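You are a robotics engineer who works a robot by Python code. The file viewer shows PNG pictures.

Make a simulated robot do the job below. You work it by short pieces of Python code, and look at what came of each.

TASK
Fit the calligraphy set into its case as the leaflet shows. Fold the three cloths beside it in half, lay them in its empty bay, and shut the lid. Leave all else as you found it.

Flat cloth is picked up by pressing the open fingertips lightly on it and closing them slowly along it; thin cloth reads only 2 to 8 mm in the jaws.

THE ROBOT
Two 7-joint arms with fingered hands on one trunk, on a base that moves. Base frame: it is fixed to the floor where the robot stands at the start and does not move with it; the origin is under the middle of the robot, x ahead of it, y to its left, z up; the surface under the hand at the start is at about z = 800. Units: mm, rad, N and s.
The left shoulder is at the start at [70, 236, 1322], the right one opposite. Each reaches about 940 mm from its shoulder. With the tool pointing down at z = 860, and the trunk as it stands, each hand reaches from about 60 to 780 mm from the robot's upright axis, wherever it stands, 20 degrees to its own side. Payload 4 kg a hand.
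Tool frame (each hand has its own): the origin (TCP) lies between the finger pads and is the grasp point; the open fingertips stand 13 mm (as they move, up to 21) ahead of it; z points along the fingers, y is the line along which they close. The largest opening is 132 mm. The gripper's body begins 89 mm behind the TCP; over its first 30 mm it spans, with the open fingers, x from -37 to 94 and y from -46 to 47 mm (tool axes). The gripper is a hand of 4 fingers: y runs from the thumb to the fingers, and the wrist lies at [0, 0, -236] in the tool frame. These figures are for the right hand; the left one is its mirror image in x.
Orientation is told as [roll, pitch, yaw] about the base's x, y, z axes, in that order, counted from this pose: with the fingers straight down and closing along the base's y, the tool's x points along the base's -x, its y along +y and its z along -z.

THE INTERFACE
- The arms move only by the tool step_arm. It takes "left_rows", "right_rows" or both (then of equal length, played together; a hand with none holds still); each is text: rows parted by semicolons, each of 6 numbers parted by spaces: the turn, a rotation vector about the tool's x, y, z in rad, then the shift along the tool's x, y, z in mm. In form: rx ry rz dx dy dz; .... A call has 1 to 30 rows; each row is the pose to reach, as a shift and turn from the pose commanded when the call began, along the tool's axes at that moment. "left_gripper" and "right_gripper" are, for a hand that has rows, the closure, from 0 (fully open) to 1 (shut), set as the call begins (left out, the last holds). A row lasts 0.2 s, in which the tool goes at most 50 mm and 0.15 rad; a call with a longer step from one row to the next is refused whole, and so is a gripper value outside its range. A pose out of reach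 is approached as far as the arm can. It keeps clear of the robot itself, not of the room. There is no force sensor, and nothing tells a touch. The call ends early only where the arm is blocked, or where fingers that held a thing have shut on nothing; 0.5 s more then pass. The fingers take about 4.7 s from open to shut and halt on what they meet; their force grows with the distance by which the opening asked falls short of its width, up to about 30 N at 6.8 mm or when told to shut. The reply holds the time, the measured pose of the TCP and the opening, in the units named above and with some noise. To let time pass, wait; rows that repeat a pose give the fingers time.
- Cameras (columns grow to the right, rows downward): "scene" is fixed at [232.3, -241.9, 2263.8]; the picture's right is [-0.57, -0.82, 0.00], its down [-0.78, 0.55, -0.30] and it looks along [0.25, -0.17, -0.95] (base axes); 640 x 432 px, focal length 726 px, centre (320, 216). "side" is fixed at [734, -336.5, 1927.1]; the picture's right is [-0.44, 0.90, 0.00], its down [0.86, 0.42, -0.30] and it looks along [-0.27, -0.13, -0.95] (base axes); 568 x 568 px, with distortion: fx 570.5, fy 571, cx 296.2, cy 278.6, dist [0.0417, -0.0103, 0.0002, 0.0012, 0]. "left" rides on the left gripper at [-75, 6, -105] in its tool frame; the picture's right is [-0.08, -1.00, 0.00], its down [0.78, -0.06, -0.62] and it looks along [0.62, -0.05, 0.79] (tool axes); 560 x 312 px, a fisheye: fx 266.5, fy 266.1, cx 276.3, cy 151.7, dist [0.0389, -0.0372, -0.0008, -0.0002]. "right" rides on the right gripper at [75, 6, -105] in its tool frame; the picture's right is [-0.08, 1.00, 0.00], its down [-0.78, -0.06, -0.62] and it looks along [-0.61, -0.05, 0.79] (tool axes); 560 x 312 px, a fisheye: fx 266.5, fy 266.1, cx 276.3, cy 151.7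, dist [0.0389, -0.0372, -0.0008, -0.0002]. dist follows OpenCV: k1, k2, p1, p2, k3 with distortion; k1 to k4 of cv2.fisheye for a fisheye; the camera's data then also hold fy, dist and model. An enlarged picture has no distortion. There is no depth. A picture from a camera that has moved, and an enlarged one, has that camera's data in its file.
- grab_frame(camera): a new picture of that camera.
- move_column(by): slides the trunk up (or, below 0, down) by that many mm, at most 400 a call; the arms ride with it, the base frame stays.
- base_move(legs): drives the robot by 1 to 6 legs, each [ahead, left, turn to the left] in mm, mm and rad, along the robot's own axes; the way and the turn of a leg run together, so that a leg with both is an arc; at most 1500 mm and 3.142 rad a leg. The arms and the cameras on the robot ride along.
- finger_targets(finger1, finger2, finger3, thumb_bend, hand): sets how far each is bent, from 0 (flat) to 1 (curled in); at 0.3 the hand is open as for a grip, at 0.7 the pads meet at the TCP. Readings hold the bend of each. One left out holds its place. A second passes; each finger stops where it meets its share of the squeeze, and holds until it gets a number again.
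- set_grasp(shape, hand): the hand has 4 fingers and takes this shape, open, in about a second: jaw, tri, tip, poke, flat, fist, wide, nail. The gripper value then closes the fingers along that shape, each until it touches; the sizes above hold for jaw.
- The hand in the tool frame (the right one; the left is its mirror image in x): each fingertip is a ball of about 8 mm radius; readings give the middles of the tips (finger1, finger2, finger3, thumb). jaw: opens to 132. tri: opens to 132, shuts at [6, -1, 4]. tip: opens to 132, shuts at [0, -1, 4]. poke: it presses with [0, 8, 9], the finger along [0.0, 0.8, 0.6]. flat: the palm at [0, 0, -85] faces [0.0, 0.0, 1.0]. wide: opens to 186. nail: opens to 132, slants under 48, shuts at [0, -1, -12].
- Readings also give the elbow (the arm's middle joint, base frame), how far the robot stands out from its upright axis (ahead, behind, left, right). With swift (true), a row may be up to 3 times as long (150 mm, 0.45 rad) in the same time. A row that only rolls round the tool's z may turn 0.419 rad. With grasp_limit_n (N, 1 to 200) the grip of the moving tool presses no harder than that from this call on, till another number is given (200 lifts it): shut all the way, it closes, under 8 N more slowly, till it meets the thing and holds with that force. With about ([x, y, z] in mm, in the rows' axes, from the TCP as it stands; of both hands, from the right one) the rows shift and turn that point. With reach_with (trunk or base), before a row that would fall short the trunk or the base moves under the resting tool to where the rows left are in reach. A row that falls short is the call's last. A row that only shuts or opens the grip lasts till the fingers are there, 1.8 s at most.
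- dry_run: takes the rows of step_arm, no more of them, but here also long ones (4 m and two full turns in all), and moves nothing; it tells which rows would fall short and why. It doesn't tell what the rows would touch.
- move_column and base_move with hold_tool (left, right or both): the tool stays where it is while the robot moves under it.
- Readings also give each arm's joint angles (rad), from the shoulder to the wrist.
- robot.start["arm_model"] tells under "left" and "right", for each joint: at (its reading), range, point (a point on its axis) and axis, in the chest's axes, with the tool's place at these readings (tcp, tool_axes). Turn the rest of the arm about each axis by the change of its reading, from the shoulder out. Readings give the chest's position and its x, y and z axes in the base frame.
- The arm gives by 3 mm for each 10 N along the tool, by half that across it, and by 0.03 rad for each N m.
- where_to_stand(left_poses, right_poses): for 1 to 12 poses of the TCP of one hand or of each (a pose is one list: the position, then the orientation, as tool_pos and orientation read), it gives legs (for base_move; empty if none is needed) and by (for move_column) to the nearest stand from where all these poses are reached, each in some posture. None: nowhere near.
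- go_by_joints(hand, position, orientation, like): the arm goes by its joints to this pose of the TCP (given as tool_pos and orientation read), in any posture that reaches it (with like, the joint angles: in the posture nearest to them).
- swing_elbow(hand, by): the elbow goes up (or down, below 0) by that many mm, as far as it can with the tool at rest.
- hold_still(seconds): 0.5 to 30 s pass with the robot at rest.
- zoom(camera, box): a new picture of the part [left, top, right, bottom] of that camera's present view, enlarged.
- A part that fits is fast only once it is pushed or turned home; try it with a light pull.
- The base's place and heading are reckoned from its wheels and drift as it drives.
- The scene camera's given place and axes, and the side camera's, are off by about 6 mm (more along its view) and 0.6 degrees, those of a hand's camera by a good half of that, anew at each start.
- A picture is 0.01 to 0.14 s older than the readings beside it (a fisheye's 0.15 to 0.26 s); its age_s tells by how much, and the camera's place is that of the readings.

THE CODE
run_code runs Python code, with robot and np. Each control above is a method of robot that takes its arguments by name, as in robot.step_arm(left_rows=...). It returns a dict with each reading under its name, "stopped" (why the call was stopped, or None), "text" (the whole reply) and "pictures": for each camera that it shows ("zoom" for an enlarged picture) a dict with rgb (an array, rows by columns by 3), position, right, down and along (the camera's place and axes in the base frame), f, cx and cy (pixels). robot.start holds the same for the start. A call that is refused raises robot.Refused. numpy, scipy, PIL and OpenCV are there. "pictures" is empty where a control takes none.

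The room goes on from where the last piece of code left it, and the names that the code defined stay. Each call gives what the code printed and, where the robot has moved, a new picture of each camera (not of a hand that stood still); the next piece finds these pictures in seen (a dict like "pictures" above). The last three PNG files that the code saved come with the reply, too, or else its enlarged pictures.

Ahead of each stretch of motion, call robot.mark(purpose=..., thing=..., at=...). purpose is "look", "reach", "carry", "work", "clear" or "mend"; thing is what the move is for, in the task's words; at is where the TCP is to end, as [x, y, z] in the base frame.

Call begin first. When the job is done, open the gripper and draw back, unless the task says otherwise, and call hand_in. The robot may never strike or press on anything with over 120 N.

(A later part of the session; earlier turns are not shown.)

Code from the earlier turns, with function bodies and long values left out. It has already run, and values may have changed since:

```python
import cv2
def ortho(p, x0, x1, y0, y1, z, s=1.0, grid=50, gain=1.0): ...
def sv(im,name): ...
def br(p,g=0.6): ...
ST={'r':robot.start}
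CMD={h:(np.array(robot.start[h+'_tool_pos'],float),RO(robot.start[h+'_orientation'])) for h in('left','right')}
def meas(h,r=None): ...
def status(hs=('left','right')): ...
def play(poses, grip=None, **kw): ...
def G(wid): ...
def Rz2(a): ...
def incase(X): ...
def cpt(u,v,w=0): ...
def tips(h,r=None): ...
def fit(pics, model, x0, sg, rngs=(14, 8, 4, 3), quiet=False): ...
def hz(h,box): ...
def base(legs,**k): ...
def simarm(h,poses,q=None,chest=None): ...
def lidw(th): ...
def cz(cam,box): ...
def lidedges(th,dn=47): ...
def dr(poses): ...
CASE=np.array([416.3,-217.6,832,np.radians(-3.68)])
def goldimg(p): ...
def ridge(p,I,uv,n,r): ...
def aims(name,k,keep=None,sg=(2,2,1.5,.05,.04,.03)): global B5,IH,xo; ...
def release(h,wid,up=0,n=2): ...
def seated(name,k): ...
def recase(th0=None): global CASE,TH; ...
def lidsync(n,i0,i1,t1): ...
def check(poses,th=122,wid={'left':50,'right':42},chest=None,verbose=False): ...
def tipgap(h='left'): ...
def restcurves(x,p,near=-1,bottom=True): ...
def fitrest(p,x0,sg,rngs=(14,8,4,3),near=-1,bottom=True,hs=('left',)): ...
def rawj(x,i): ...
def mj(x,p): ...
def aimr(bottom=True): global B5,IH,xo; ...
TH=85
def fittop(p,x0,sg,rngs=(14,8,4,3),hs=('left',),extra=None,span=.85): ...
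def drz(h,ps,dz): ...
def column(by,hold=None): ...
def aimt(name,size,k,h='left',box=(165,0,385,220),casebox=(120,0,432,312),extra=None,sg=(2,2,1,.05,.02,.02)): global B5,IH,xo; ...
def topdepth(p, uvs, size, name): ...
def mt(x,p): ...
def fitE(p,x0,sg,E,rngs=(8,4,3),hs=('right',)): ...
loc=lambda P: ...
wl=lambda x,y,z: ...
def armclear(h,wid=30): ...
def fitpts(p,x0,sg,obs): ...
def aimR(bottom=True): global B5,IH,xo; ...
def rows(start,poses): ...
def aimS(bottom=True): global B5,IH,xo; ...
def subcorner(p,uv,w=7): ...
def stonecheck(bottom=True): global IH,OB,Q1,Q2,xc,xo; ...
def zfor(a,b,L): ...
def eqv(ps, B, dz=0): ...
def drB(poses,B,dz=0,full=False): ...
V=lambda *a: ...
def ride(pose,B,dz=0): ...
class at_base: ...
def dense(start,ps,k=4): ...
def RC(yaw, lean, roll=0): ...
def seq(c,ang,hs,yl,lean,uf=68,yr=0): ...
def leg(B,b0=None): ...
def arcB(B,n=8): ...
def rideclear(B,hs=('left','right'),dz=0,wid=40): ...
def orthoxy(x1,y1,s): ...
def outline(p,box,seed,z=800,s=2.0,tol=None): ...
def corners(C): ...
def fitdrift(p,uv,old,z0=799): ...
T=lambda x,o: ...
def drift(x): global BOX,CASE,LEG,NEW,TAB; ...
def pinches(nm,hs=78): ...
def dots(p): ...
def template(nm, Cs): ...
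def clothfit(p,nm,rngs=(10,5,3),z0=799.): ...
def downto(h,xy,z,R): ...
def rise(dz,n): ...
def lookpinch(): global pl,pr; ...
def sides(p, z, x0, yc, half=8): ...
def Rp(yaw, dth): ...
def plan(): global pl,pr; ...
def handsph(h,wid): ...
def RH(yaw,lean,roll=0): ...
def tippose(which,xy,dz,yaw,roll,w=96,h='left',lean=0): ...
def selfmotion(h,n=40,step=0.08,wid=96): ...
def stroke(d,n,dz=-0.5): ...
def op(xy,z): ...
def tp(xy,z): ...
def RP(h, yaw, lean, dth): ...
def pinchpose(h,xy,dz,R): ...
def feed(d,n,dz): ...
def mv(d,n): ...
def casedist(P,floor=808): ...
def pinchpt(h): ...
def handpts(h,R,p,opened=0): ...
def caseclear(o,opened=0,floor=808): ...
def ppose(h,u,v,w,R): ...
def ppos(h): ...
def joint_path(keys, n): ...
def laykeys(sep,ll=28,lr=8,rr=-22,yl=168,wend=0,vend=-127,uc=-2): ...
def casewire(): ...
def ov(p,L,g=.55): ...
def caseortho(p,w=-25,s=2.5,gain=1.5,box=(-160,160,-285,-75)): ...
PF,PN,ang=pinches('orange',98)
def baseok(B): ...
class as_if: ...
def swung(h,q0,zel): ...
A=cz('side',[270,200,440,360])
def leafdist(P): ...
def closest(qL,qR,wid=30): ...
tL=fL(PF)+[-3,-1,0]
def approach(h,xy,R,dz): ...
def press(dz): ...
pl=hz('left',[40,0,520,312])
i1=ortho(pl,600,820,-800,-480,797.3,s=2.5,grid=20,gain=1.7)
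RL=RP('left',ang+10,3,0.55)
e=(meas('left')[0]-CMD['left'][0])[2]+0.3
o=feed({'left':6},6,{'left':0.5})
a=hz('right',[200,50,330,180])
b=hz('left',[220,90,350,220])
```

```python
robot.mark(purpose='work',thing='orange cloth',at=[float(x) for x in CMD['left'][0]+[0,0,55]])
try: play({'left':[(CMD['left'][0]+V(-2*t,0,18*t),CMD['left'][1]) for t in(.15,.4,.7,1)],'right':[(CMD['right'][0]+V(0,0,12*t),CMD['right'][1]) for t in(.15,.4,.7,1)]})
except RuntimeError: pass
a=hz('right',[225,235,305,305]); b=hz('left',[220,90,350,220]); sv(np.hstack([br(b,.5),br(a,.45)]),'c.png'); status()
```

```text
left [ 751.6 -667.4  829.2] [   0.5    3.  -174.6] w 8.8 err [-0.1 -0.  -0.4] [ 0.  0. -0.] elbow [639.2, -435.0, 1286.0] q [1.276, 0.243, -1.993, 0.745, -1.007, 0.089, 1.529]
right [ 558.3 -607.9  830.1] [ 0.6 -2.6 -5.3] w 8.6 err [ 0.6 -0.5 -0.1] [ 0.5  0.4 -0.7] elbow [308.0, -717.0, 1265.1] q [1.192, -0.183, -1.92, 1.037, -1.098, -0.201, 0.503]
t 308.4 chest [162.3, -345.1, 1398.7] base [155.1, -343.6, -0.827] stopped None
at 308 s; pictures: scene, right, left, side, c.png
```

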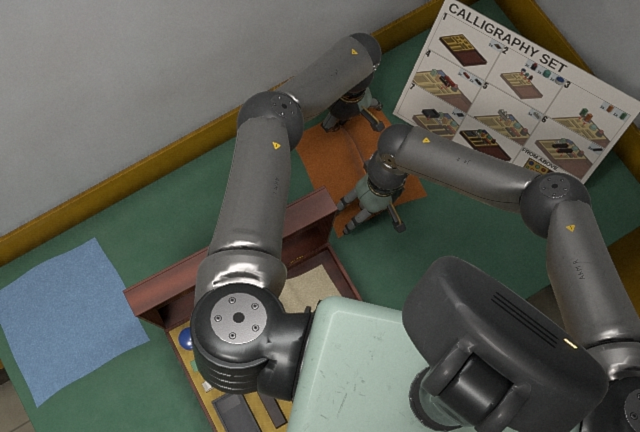

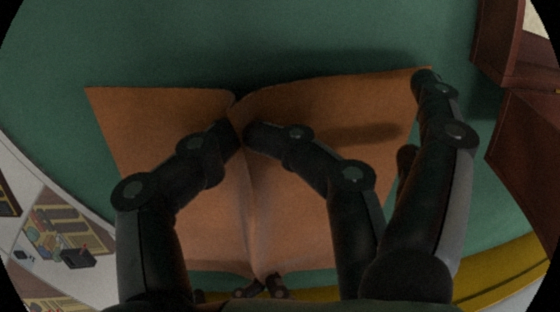

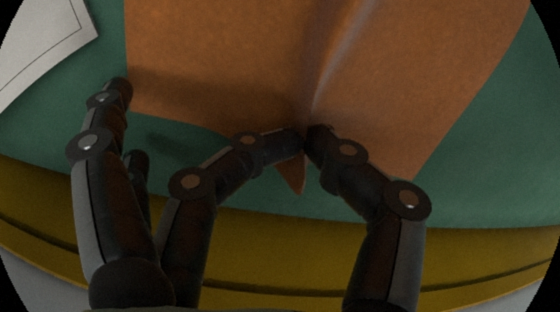

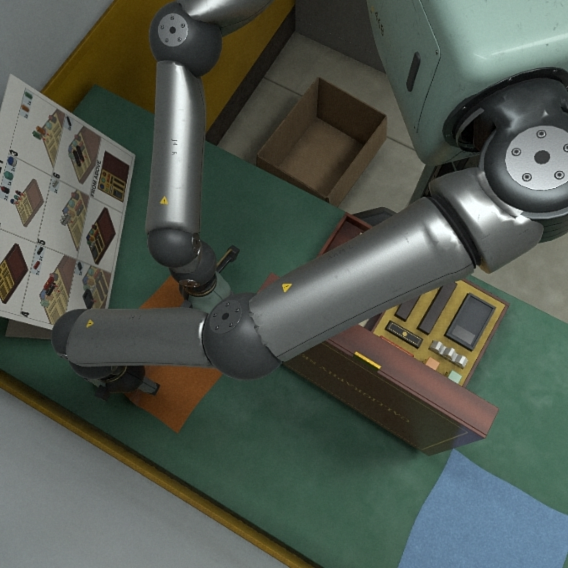

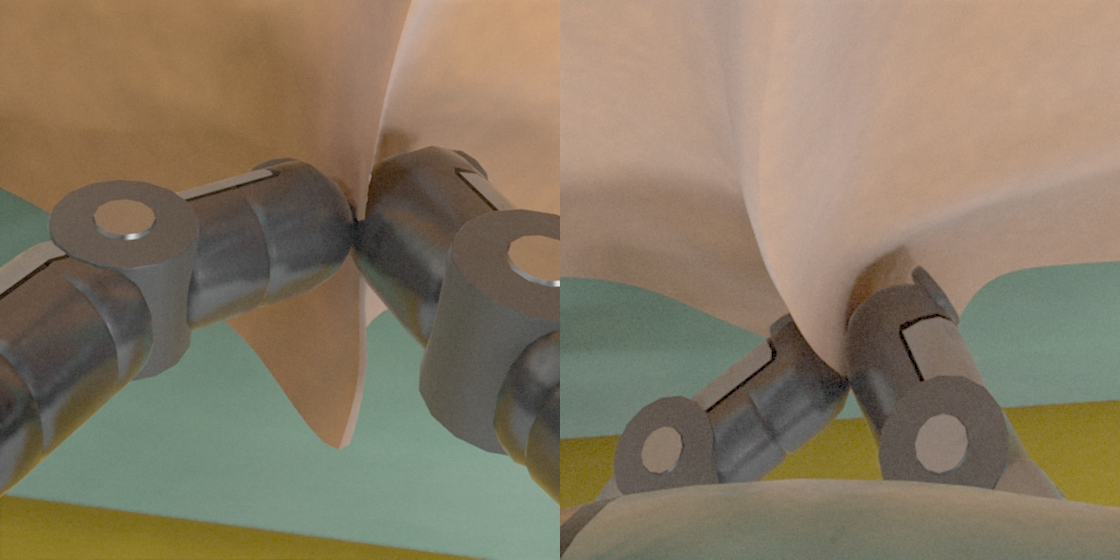

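```python
sep=np.linalg.norm(ppos('left')-ppos('right')); print('sep',sep,ppos('left').round(),ppos('right').round(),pinchpt('left'),pinchpt('right'))
b=ST['r']['robot x, y, heading']; B0=(b[0],b[1],np.degrees(b[2])); B4=(40,-280,-39)
def unride(pose,B):
    Q=Rz2(b[2]-np.radians(B[2])); return (Q@(pose[0]-V(B[0],B[1],0))+V(b[0],b[1],0),Q@pose[1])
sp=sep-2
mid={'left':ppose('left',-14+sp/2+10,-400,104,RC(183,16)),'right':ppose('right',-14-sp/2+10,-400,104,RC(0,5,-5))}
midb={h:unride(mid[h],B4) for h in mid}; print({h:midb[h][0].round() for h in mid})
def laykeys2(sp,uc=4,vend=-133,wend=6,ll=29,lr=8):
    k={'left':[],'right':[]}
    for v,w,du,f in[(-320,104,-16,.6),(-262,98,-12,.9),(-235,90,-3,1),(-203,70,0,1),(-166,40,0,1),(vend,wend,0,1)]:
        k['left'].append(ppose('left',uc+du+sp/2,v,w,RC(183+(168-183)*f,16+(ll-16)*f))); k['right'].append(ppose('right',uc+du-sp/2,v,w,RC(0,5+(lr-5)*f,-5-17*f)))
    return k
with at_base(B0,38):
    k={h:[(CMD[h][0]+(midb[h][0]-CMD[h][0])*[.12,.12,0]+[0,0,58],CMD[h][1]),midb[h]] for h in mid}
    oa=joint_path(k,12); check(oa,TH,{'left':5,'right':5},verbose=True)
    q={h:simarm(h,oa[h])[-1][0] for h in oa}
    with as_if(q,midb):
        rideclear(B4)
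        with at_base(B4):
            ob=joint_path(laykeys2(sp),18); check(ob,TH,{'left':5,'right':5},verbose=True); caseclear(ob,floor=812)
print(drB({h:oa[h][::2] for h in oa},B0,38)); print(drB({h:[mid[h]]+ob[h] for h in ob},B4,38))
```

```text
sep 195.80088373002786 [ 751. -651.  827.] [ 557. -622.  828.] [  0.3  -16.75   2.35] [ -0.2 -15.    2. ]
{'left': array([ 535., -748.,  938.]), 'right': array([ 352., -675.,  939.])}
left rows 12 ik err 0.3 lid: arm 151 (row 0) hand 183 (row 6) wall 60 elbow [ 580. -509. 1358.] q [ 1.38 -0.04 -1.96  1.22 -1.24 -0.32  1.96]
 arm [151 171 179 178 176 174 171 169 169 171 174 176] 
 hand [201 200 196 192 188 185 183 184 189 199 209 214]
right rows 12 ik err 0.3 lid: arm 87 (row 0) hand 15 (row 0) wall 256 elbow [ 118. -876. 1337.] q [ 1.27  0.56 -1.86  2.   -1.12 -0.42  0.75]
arm to arm 38
[ 141. -335.  -46.] (321, 525, 39) [('left', 170, array([ 528., -732.,  939.])), ('right', 159, array([ 344., -662.,  939.]))]
[ 127. -326.  -45.] (321, 521, 55) [('left', 165, array([ 521., -716.,  939.])), ('right', 161, array([ 336., -650.,  939.]))]
[ 113. -318.  -44.] (322, 517, 71) [('left', 160, array([ 514., -701.,  939.])), ('right', 165, array([ 328., -638.,  939.]))]
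[  99. -310.  -43.] (323, 515, 88) [('left', 147, array([ 507., -685.,  939.])), ('right', 171, array([ 319., -626.,  939.]))]
[  84. -302.  -42.] (325, 513, 104) [('left', 134, array([ 499., -670.,  939.])), ('right', 178, array([ 311., -614.,  939.]))]
[  70. -294.  -41.] (327, 512, 121) [('left', 122, array([ 491., -655.,  939.])), ('right', 187, array([ 302., -602.,  939.]))]
[  55. -287.  -40.] (330, 512, 138) [('left', 112, array([ 483., -640.,  939.])), ('right', 196, array([ 293., -591.,  939.]))]
[  40. -280.  -39.] (334, 512, 155) [('left', 104, array([ 475., -625.,  939.])), ('right', 207, array([ 283., -579.,  939.]))]
left rows 18 ik err 0.2 lid: arm 48 (row 17) hand 16 (row 9) wall 274 elbow [ 550. -260. 1312.] q [ 1.26  0.34 -2.38  1.81 -1.05 -0.92  2.01]
 arm [126 115 106  97  90  85  80  78  75  73  75  80  82  73  64  56  51  48] 
 hand [105  91  79  69  62  56  46  35  23  16  19  27  35  35  35  27  23  22]
right rows 18 ik err 0.3 lid: arm 185 (row 16) hand 180 (row 10) wall 521 elbow [ 147. -684. 1212.] q [ 0.9   0.13 -1.92  1.69 -0.75 -0.54  0.64]
arm to arm 30
left case [108, 106, 104, 102, 100, 93, 89, 86, 85, 74, 58, 41, 26, 14, 10, 10, 0, -4]
right case [105, 105, 108, 110, 105, 95, 88, 83, 79, 76, 73, 68, 60, 50, 38, 25, 16, 11]
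every row is in reach
every row is in reach
at 308 s; pictures: scene, side
```

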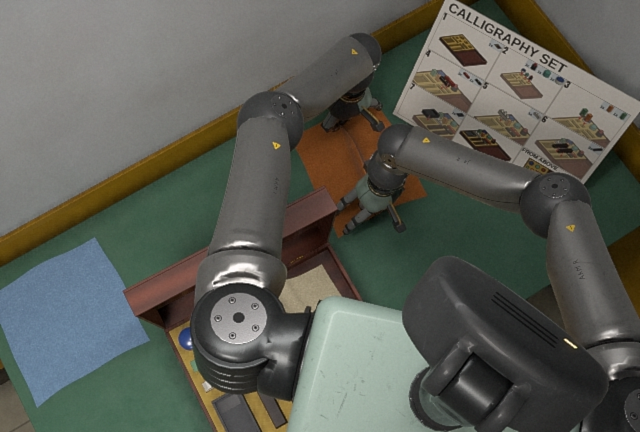

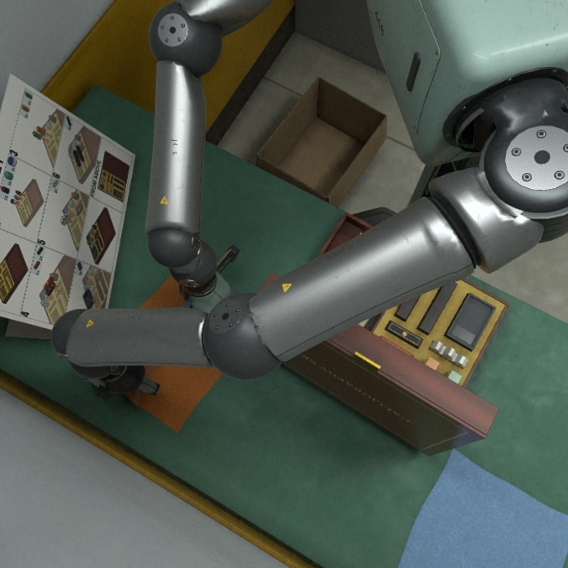

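```python
robot.mark(purpose='carry',thing='orange cloth',at=[float(x) for x in cpt(100,-133,8)])
column(38)
k={h:[(CMD[h][0]+(midb[h][0]-CMD[h][0])*[.12,.12,0]+[0,0,58],CMD[h][1]),midb[h]] for h in mid}
oa=joint_path(k,12); print([round(np.linalg.norm(oa['left'][i][0]+oa['left'][i][1]@pinchpt('left')-oa['right'][i][0]-oa['right'][i][1]@pinchpt('right')),1) for i in range(12)])
print(min((leafdist(handsph('left',5)[0]@R.T+p)-9).min() for p,R in oa['left']))
play(oa); status()
pr=hz('right',[130,0,430,312]); pl=hz('left',[130,0,430,312]); sv(np.hstack([br(pl),br(pr)]),'a.png')
```

```text
column None [162.8, -345.6, 1435.5]
[np.float64(194.9), np.float64(194.5), np.float64(194.0), np.float64(193.6), np.float64(193.3), np.float64(193.1), np.float64(193.1), np.float64(193.1), np.float64(193.3), np.float64(193.5), np.float64(193.7), np.float64(193.8)]
35.9923557346924
left [ 533.4 -747.1  940.7] [  1.1  15.8 170.4] w 8.8 err [-1.5  1.   2.3] [-0.2  0.2 -0.3] elbow [583.1, -506.9, 1365.1] q [1.405, -0.017, -1.969, 1.272, -1.237, -0.309, 1.986]
right [ 350.9 -673.9  940.4] [  5.4  -4.6 -13.1] w 8.6 err [-1.2  1.4  1.1] [ 0.5  0.3 -0.6] elbow [115.8, -876.1, 1332.9] q [1.267, 0.553, -1.843, 2.012, -1.147, -0.414, 0.778]
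t 313.2 chest [160.0, -346.4, 1434.0] base [155.0, -343.6, -0.827] stopped None
at 313 s; pictures: scene, right, left, side, a.png
```

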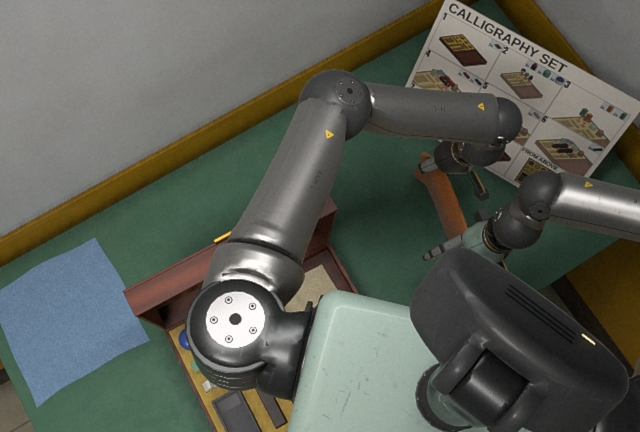

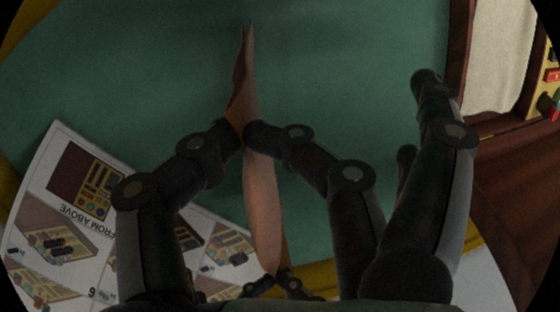

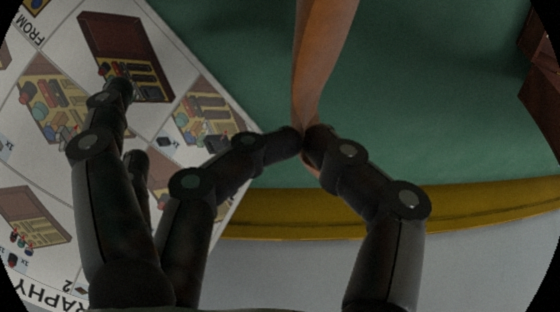

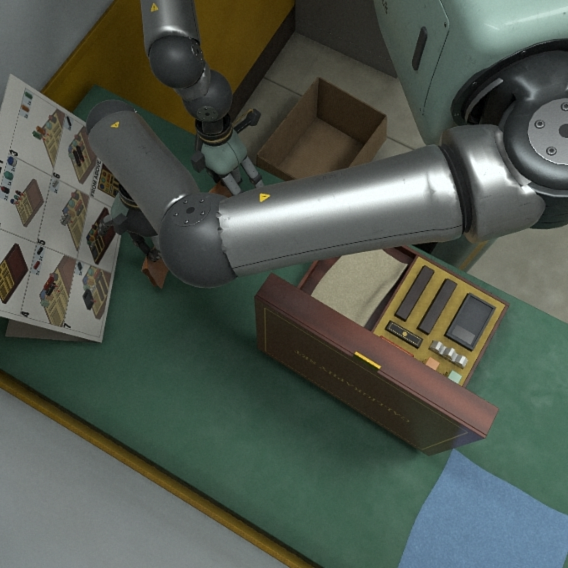

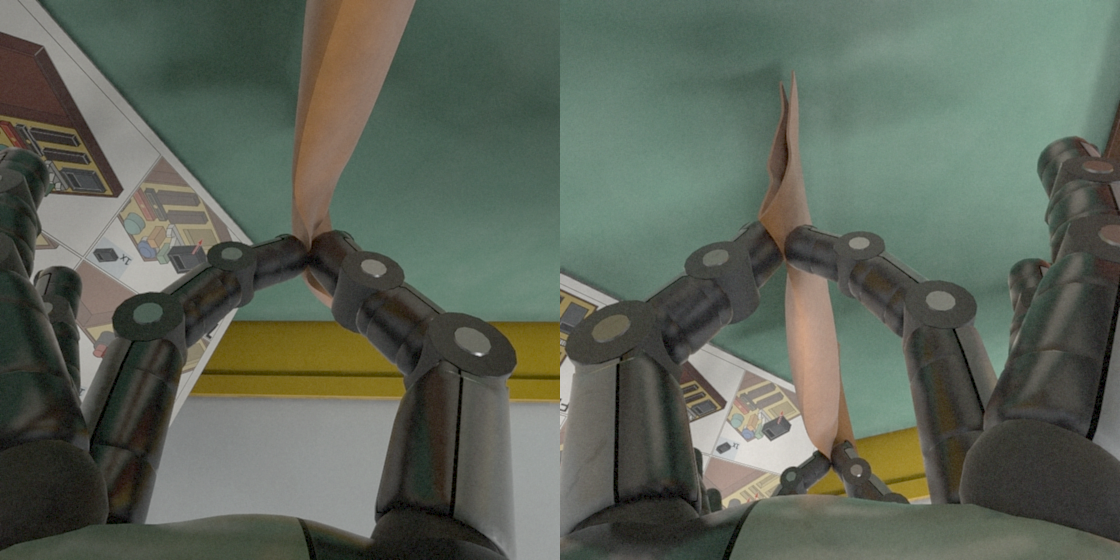

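```python
mn=rideclear(B4); assert mn>50
r=base([leg(B4)]); status()
a=hz('right',[260,0,560,312]); b=hz('left',[260,0,560,312]); sv(np.hstack([ov(b,casewire()),ov(a,casewire())]),'a.png')
```

```text
[ 141. -335.  -46.] (321, 525, 39) [('left', 174, array([ 526., -728.,  942.])), ('right', 157, array([ 343., -659.,  942.]))]
[ 127. -326.  -45.] (321, 521, 55) [('left', 168, array([ 519., -713.,  942.])), ('right', 160, array([ 335., -646.,  942.]))]
[ 113. -318.  -44.] (322, 517, 71) [('left', 157, array([ 512., -697.,  942.])), ('right', 164, array([ 326., -634.,  942.]))]
[  99. -310.  -43.] (323, 515, 88) [('left', 143, array([ 504., -682.,  942.])), ('right', 170, array([ 318., -622.,  942.]))]
[  84. -302.  -42.] (325, 513, 104) [('left', 131, array([ 497., -666.,  942.])), ('right', 178, array([ 309., -610.,  942.]))]
[  70. -294.  -41.] (327, 512, 121) [('left', 119, array([ 489., -651.,  942.])), ('right', 187, array([ 300., -599.,  942.]))]
[  55. -287.  -40.] (330, 512, 138) [('left', 110, array([ 480., -636.,  942.])), ('right', 197, array([ 291., -587.,  942.]))]
[  40. -280.  -39.] (334, 512, 155) [('left', 102, array([ 472., -621.,  942.])), ('right', 208, array([ 281., -576.,  942.]))]
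None [  41.1   -275.5     -0.682]
left [ 470.2 -625.   941.2] [  1.1  16.1 178.7] w 8.8 err [0. 0. 0.] [-0.2 -0.1 -0.3] elbow [485.0, -381.0, 1364.8] q [1.405, -0.017, -1.97, 1.269, -1.237, -0.312, 1.986]
right [ 278.7 -578.9  940.4] [ 5.3 -4.8 -4.9] w 8.6 err [0. 0. 0.] [ 0.3  0.2 -0.7] elbow [75.1, -811.9, 1333.0] q [1.267, 0.553, -1.845, 2.012, -1.147, -0.417, 0.777]
t 315.8 chest [42.1, -281.2, 1434.1] base [41.1, -275.5, -0.682] stopped None
at 316 s; pictures: scene, right, left, side, a.png
```

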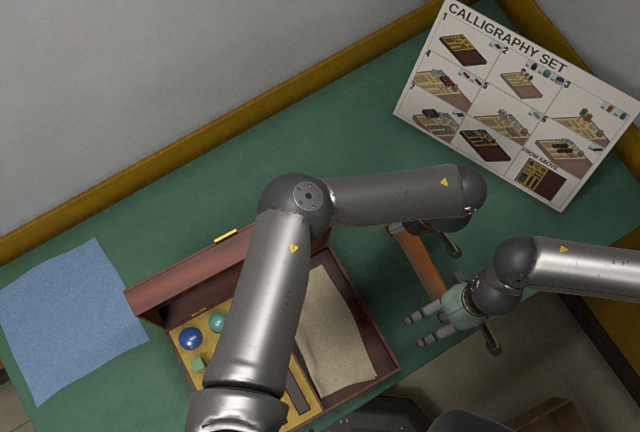

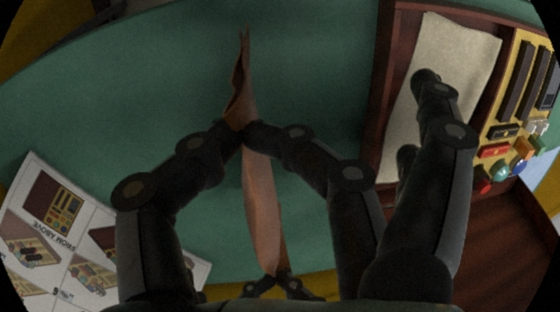

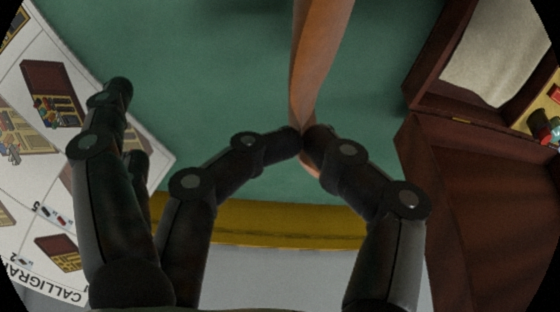

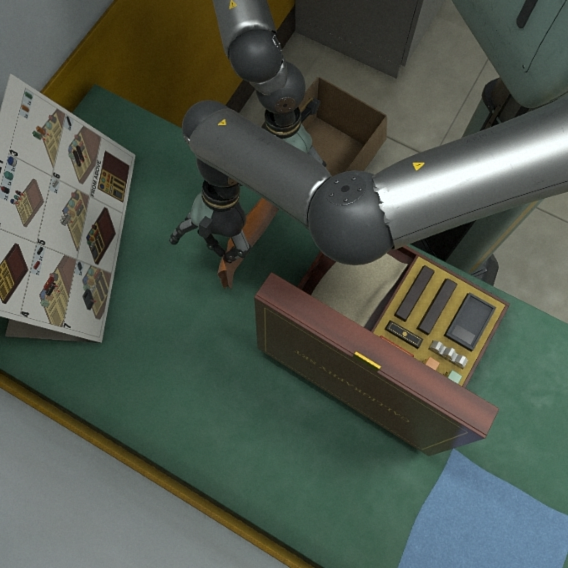

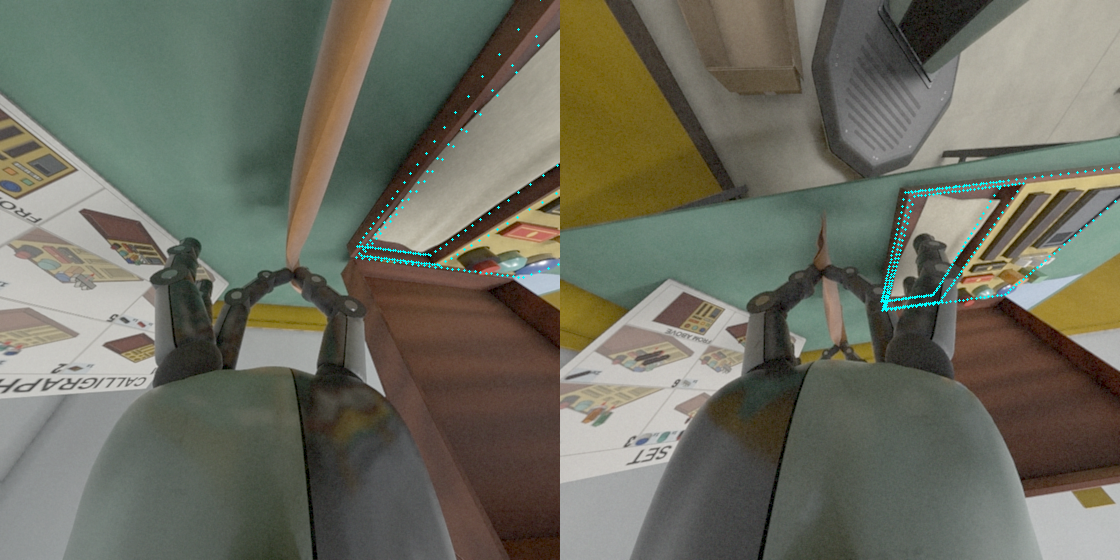

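```python
a=hz('right',[370,0,530,110]); b=hz('left',[385,60,545,180]); sv(np.hstack([ov(b,casewire()),ov(a,casewire())]),'a.png')
```

```text
at 316 s; pictures: a.png
```

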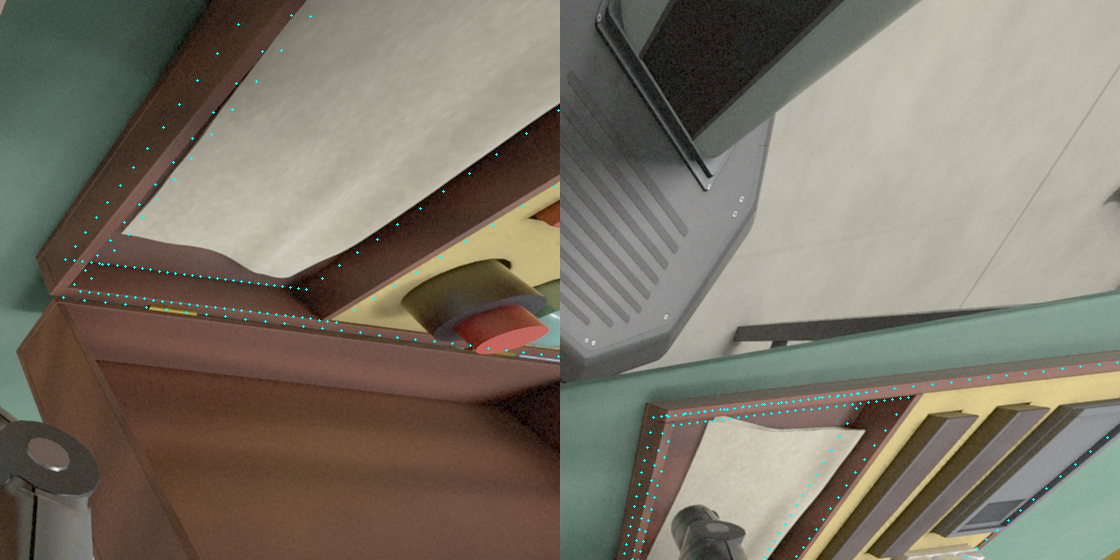

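```python
k=laykeys2(sp,uc=3,vend=-137,wend=8,ll=27)
o=joint_path({h:k[h][:4] for h in k},13); check(o,TH,{'left':5,'right':5},verbose=True); dr(o)
robot.mark(purpose='carry',thing='orange cloth',at=[float(x) for x in k['left'][-1][0]])
play(o); status(); print(armclear('left',5))
a=hz('right',[100,0,400,200]); b=hz('left',[130,0,430,200]); sv(np.hstack([ov(b,casewire()),ov(a,casewire())]),'a.png')
o=joint_path({h:k[h][4:] for h in k},7); check(o,TH,{'left':5,'right':5},verbose=True); caseclear(o,floor=812)
C,r=handpts('left',o['left'][-1][1],o['left'][-1][0]); d=casedist(C,812)-r; print([(incase(C[i]).round().tolist(),round(d[i])) for i in np.argsort(d)[:4]])
```

```text
left rows 13 ik err 0.1 lid: arm 69 (row 9) hand 17 (row 9) wall 278 elbow [ 545. -294. 1354.] q [ 1.39  0.27 -2.24  1.85 -1.25 -0.73  2.1 ]
 arm [128 116 106  96  89  83  78  75  72  69  71  74  76] 
 hand [107  93  80  70  63  58  48  37  25  17  19  24  27]
right rows 13 ik err 0.3 lid: arm 203 (row 12) hand 180 (row 10) wall 524 elbow [ 122. -746. 1255.] q [ 1.04  0.31 -1.83  1.91 -0.89 -0.47  0.73]
arm to arm 31
every row is in reach
left [ 494.  -428.8  901. ] [ -5.6  26.4 162.4] w 8.8 err [ 2.4 -0.7 -1.4] [-0.4  0.1 -0.3] elbow [546.9, -289.9, 1352.0] q [1.382, 0.288, -2.231, 1.861, -1.243, -0.754, 2.086]
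right [ 306.9 -384.9  909.9] [22.3 -7.6 -4.8] w 8.6 err [3.3 0.1 0.5] [ 0.3  0.4 -0.6] elbow [121.0, -745.1, 1252.8] q [1.03, 0.307, -1.819, 1.913, -0.904, -0.471, 0.737]
t 319.8 chest [44.3, -280.6, 1434.3] base [41.3, -275.7, -0.682] stopped None
76.44001471326811
left rows 7 ik err 0.3 lid: arm 46 (row 6) hand 23 (row 6) wall 271 elbow [ 554. -253. 1318.] q [ 1.28  0.37 -2.37  1.83 -1.02 -0.88  1.95]
 arm [79 79 70 62 54 48 46] 
 hand [30 38 35 36 28 24 23]
right rows 7 ik err 0.2 lid: arm 186 (row 5) hand 184 (row 0) wall 522 elbow [ 141. -687. 1209.] q [ 0.89  0.14 -1.9   1.7  -0.77 -0.54  0.63]
arm to arm 38
left case [38, 25, 15, 10, 12, 3, 0]
right case [65, 57, 50, 38, 26, 17, 13]
[([63.0, -225.0, -12.0], -1), ([58.0, -227.0, -4.0], 7), ([53.0, -229.0, 4.0], 16), ([102.0, -129.0, 8.0], 17)]
at 320 s; pictures: scene, right, left, side, a.png
```

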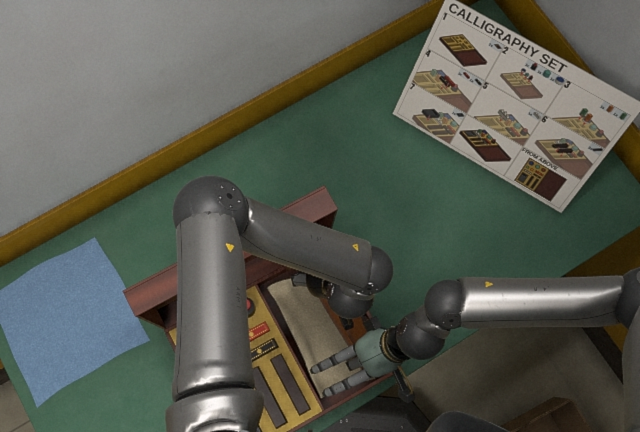

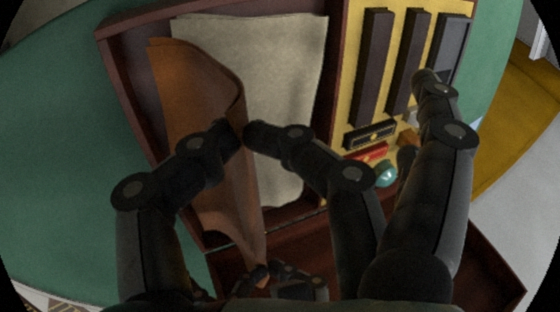

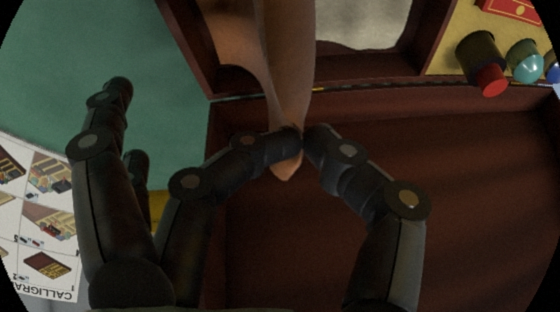

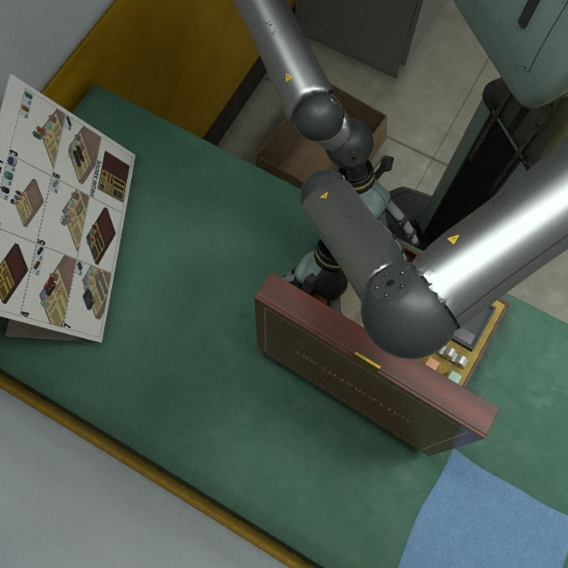

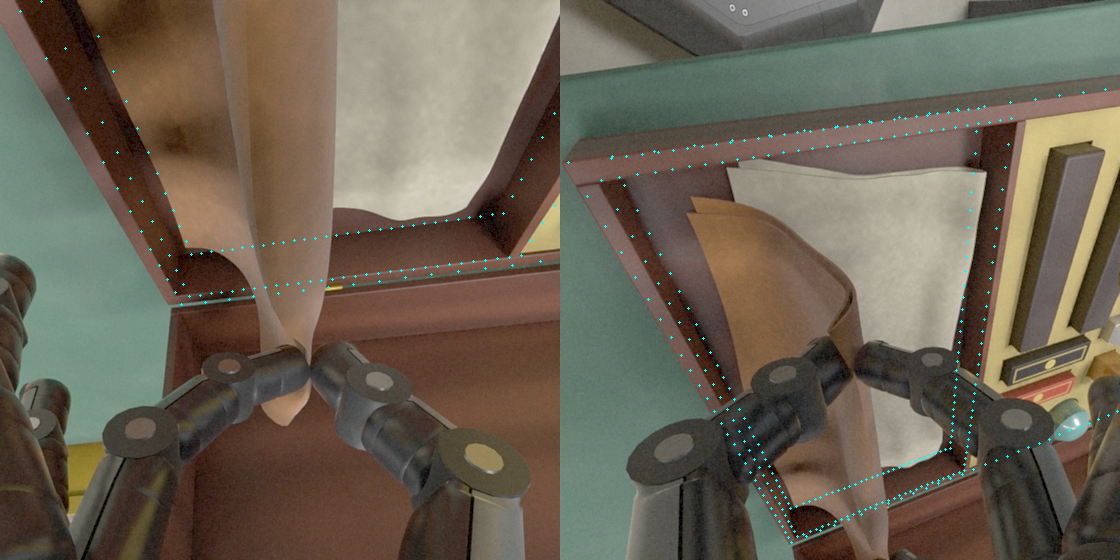

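```python
k={'left':[],'right':[]}
for v,w,uc,f in[(-168,42,-2,.6),(-134,7,-4,1)]:
    k['left'].append(ppose('left',uc+sp/2,v-2,w,RC(168,27-3*f,8*f))); k['right'].append(ppose('right',uc-sp/2,v,w-3*f,RC(0,8,-22)))
o=joint_path(k,7); check(o,TH,{'left':5,'right':5},verbose=True); caseclear(o,floor=812); caseclear({h:o[h][-1:] for h in o},16,812); dr(o)
play(o); status(); print(armclear('left',5))
a=hz('right',[30,0,400,260]); b=hz('left',[30,0,400,260]); sv(np.hstack([br(b),br(a)]),'a.png')
B_=cz('scene',[230,230,420,420]); sv(caseortho(B_,-20),'b.png')
```

```text
left rows 7 ik err 0.1 lid: arm 37 (row 6) hand 31 (row 0) wall 254 elbow [ 572. -215. 1337.] q [ 1.34  0.49 -2.48  1.93 -0.63 -0.95  1.66]
 arm [80 76 66 55 46 40 37] 
 hand [31 41 43 42 36 33 32]
right rows 7 ik err 0.2 lid: arm 192 (row 4) hand 185 (row 0) wall 525 elbow [ 138. -685. 1206.] q [ 0.88  0.15 -1.91  1.71 -0.76 -0.55  0.62]
arm to arm 37
left case [40, 30, 21, 16, 20, 15, 11]
right case [64, 54, 45, 35, 23, 14, 9]
left case [9]
right case [6]
every row is in reach
left [ 491.2 -360.7  839.5] [  2.8  25.2 162.7] w 8.8 err [ 2.7 -0.5 -2.2] [-0.3 -0.  -0.1] elbow [567.2, -146.2, 1304.1] q [1.166, 0.679, -2.227, 1.932, -0.609, -1.019, 1.363]
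right [ 304.8 -314.8  844.3] [22.3 -7.6 -4.7] w 8.6 err [3.3 0.8 0.9] [ 0.3  0.4 -0.5] elbow [137.8, -685.0, 1205.0] q [0.881, 0.138, -1.901, 1.7, -0.766, -0.55, 0.641]
t 321.7 chest [44.4, -279.5, 1434.2] base [41.3, -275.7, -0.682] stopped None
24.889875922460448
at 322 s; pictures: scene, right, left, side, a.png, b.png
```

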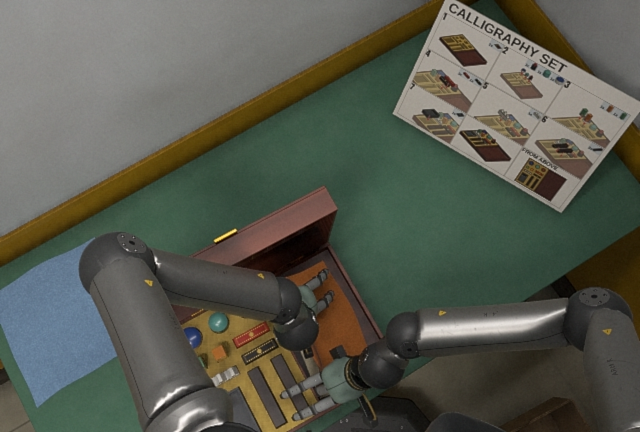

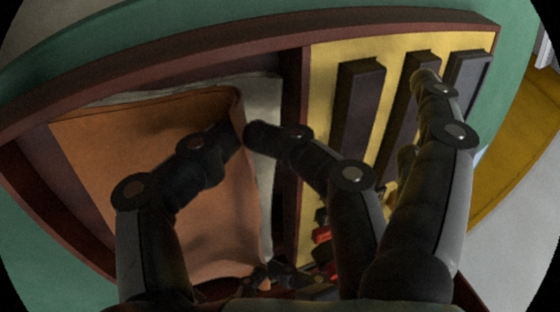

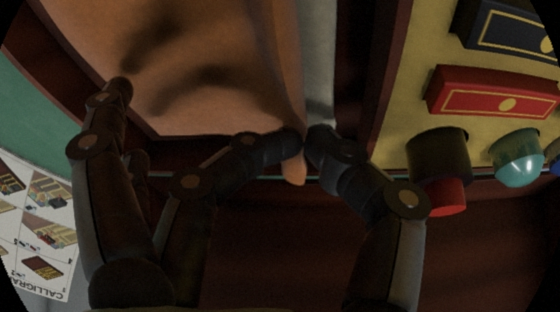

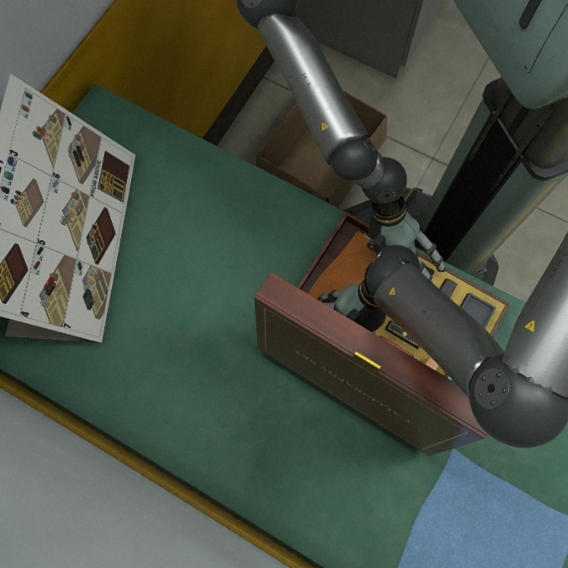

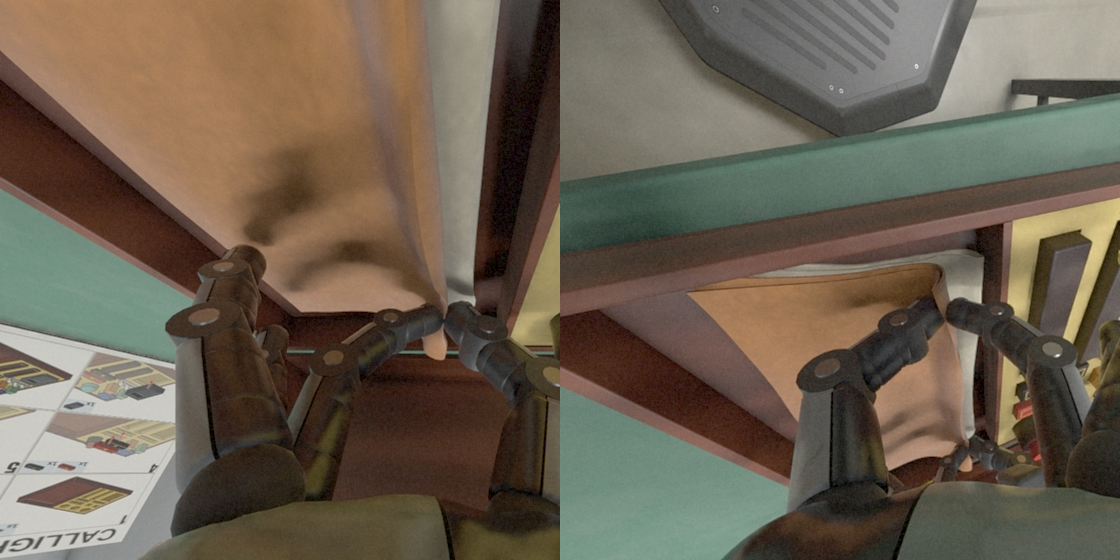

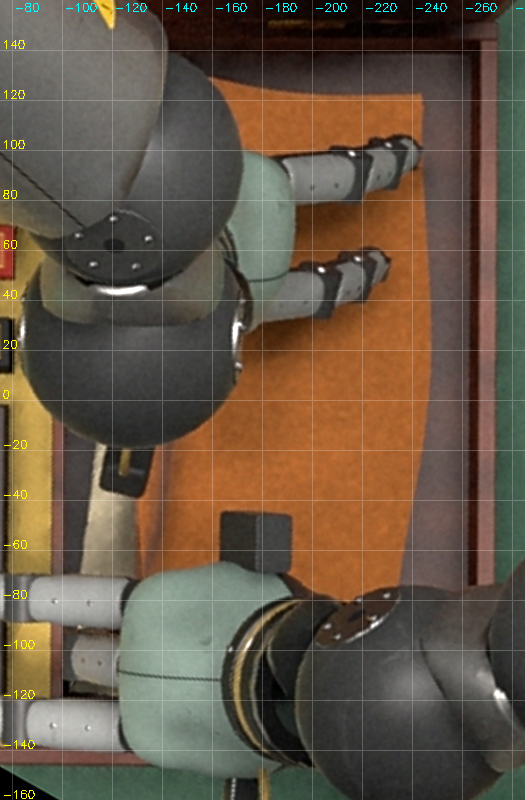

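```python
cv=Rz2(CASE[3])[:,1]; cu=Rz2(CASE[3])[:,0]
robot.mark(purpose='clear',thing='orange cloth',at=[float(x) for x in CMD['left'][0]+[0,0,55]])
play({'right':[(CMD['right'][0]+4*cv+[0,0,-4],CMD['right'][1])],'left':[(CMD['left'][0]+4*cv-1*cu+[0,0,-1],CMD['left'][1])]})
o={'right':[(CMD['right'][0]+[0,0,z],CMD['right'][1]) for z in(0,0,2,10,25,45,60)],'left':[(CMD['left'][0]-cu*e+[0,0,z],CMD['left'][1]) for e,z in((0,0),(0,0),(0,3),(3,12),(9,28),(18,48),(24,64))]}
play(o,{'left':G(18),'right':G(18)}); status(); print(armclear('left',16))
a=hz('right',[30,0,400,260]); b=hz('left',[30,0,400,260]); sv(np.hstack([br(b),br(a)]),'a.png')
```

```text
left [ 467.3 -354.1  903. ] [  2.8  25.1 162.7] w 18.2 err [ 3.4  0.3 -1.7] [-0.2  0.1 -0.1] elbow [567.1, -128.9, 1306.2] q [1.134, 0.737, -2.018, 2.136, -1.068, -1.101, 1.67]
right [ 305.5 -311.5  900. ] [22.3 -7.6 -4.8] w 16.6 err [3.7 0.2 0.6] [ 0.3  0.4 -0.6] elbow [152.0, -692.9, 1226.0] q [0.953, 0.134, -1.836, 1.843, -0.918, -0.574, 0.817]
t 325.0 chest [44.4, -279.3, 1434.3] base [41.3, -275.7, -0.682] stopped None
69.90210703312832
at 325 s; pictures: scene, right, left, side, a.png
```

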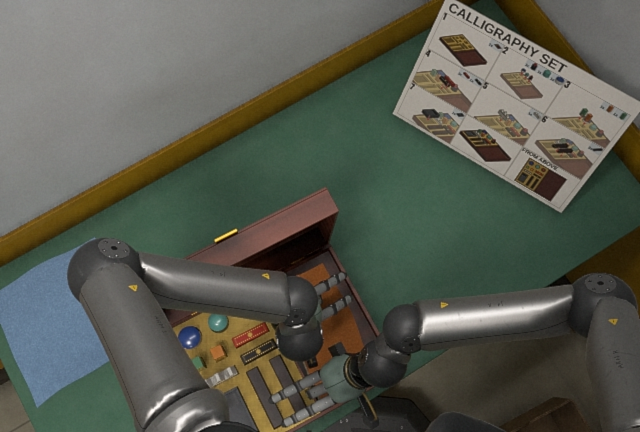

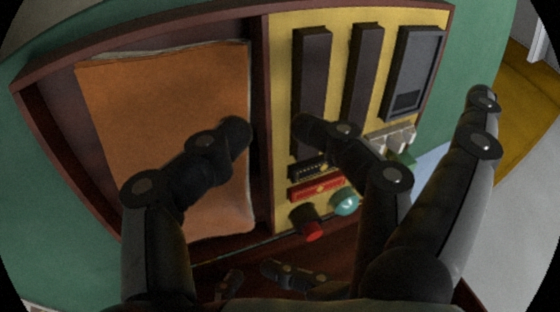

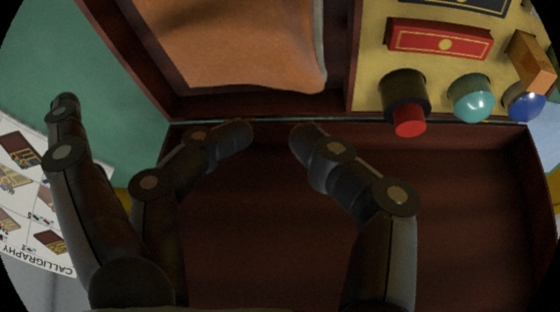

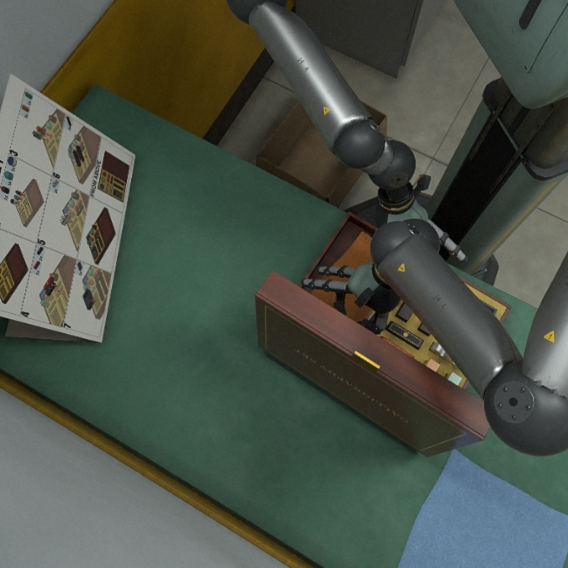

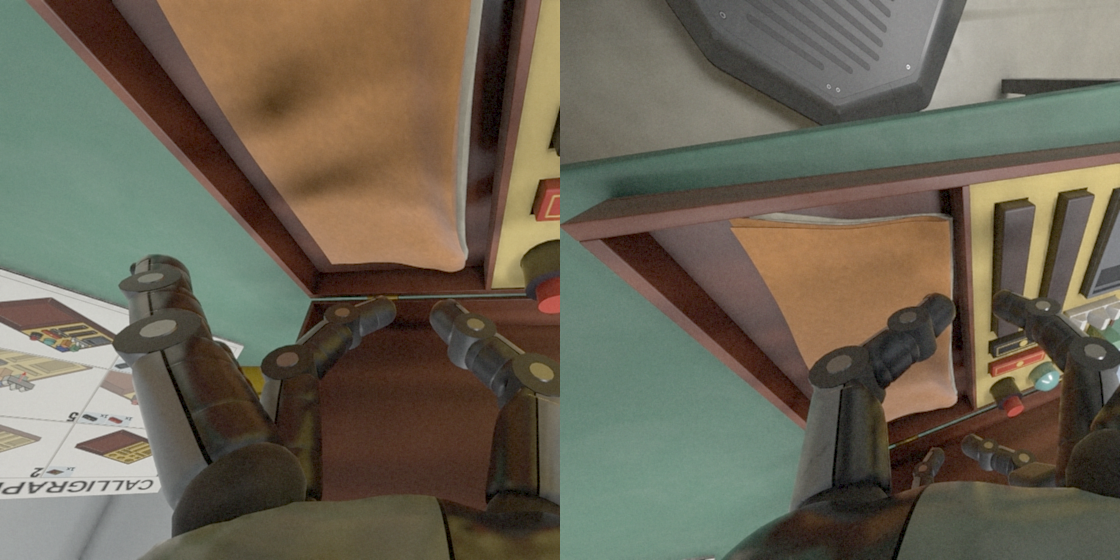

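```python
Fl=cz('side',[200,240,495,540]); sv(ov(Fl,[np.linspace(c[0],c[-1],40) if len(c)==2 else c for c in lidw(TH)]+casewire()),'a.png')
Fs=cz('scene',[110,160,420,420]); sv(ov(Fs,[np.linspace(c[0],c[-1],40) if len(c)==2 else c for c in lidw(TH)]+casewire()),'b.png')
x=fit([Fl],lambda x,p:lidedges(x[0],46.6),[TH],[3],rngs=(12,6,3)); print(x)
```

```text
  edges 71 of 75 median px 0.97
[84.65042801]
at 325 s; pictures: a.png, b.png
```

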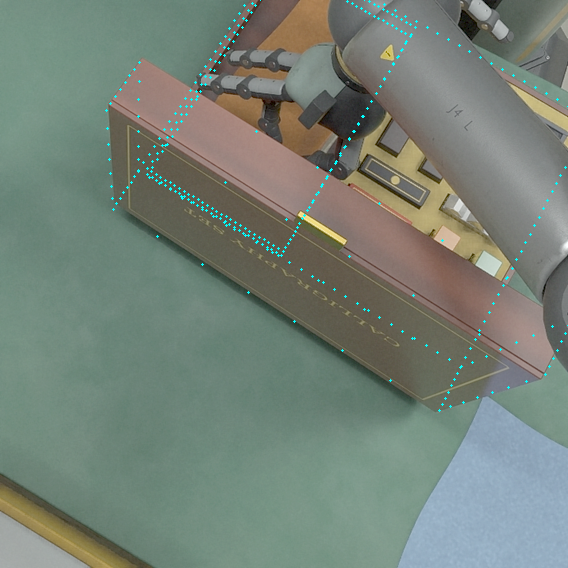

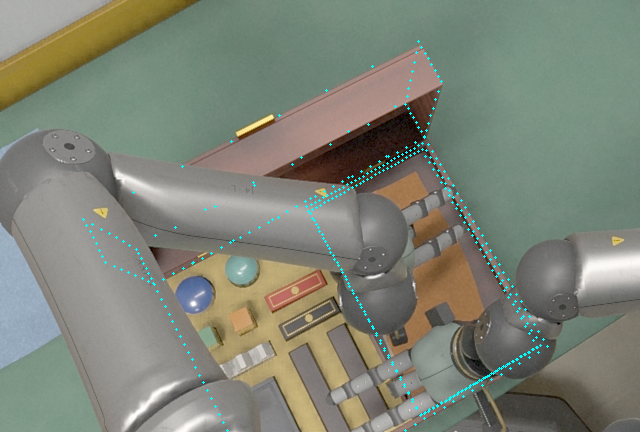

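```python
Bn=cz('scene',[230,230,420,420]); An=cz('side',[270,200,440,360])
sv(np.hstack([caseortho(B_,1,box=(-170,180,-300,-75)),caseortho(Bn,1,box=(-170,180,-300,-75))]),'a.png')
sv(np.hstack([caseortho(A,1,box=(-170,180,-300,-75)),caseortho(An,1,box=(-170,180,-300,-75))]),'b.png')
status()
```

```text
left [ 467.3 -354.1  903. ] [  2.8  25.1 162.7] w 18.2 err [ 3.4  0.3 -1.7] [-0.2  0.1 -0.1] elbow [567.1, -128.9, 1306.2] q [1.134, 0.737, -2.018, 2.136, -1.068, -1.101, 1.67]
right [ 305.5 -311.5  900. ] [22.3 -7.6 -4.8] w 16.6 err [3.7 0.2 0.6] [ 0.3  0.4 -0.6] elbow [152.0, -692.9, 1226.0] q [0.953, 0.134, -1.836, 1.843, -0.918, -0.574, 0.817]
t 325.0 chest [44.4, -279.3, 1434.3] base [41.3, -275.7, -0.682] stopped None
at 325 s; pictures: a.png, b.png
```

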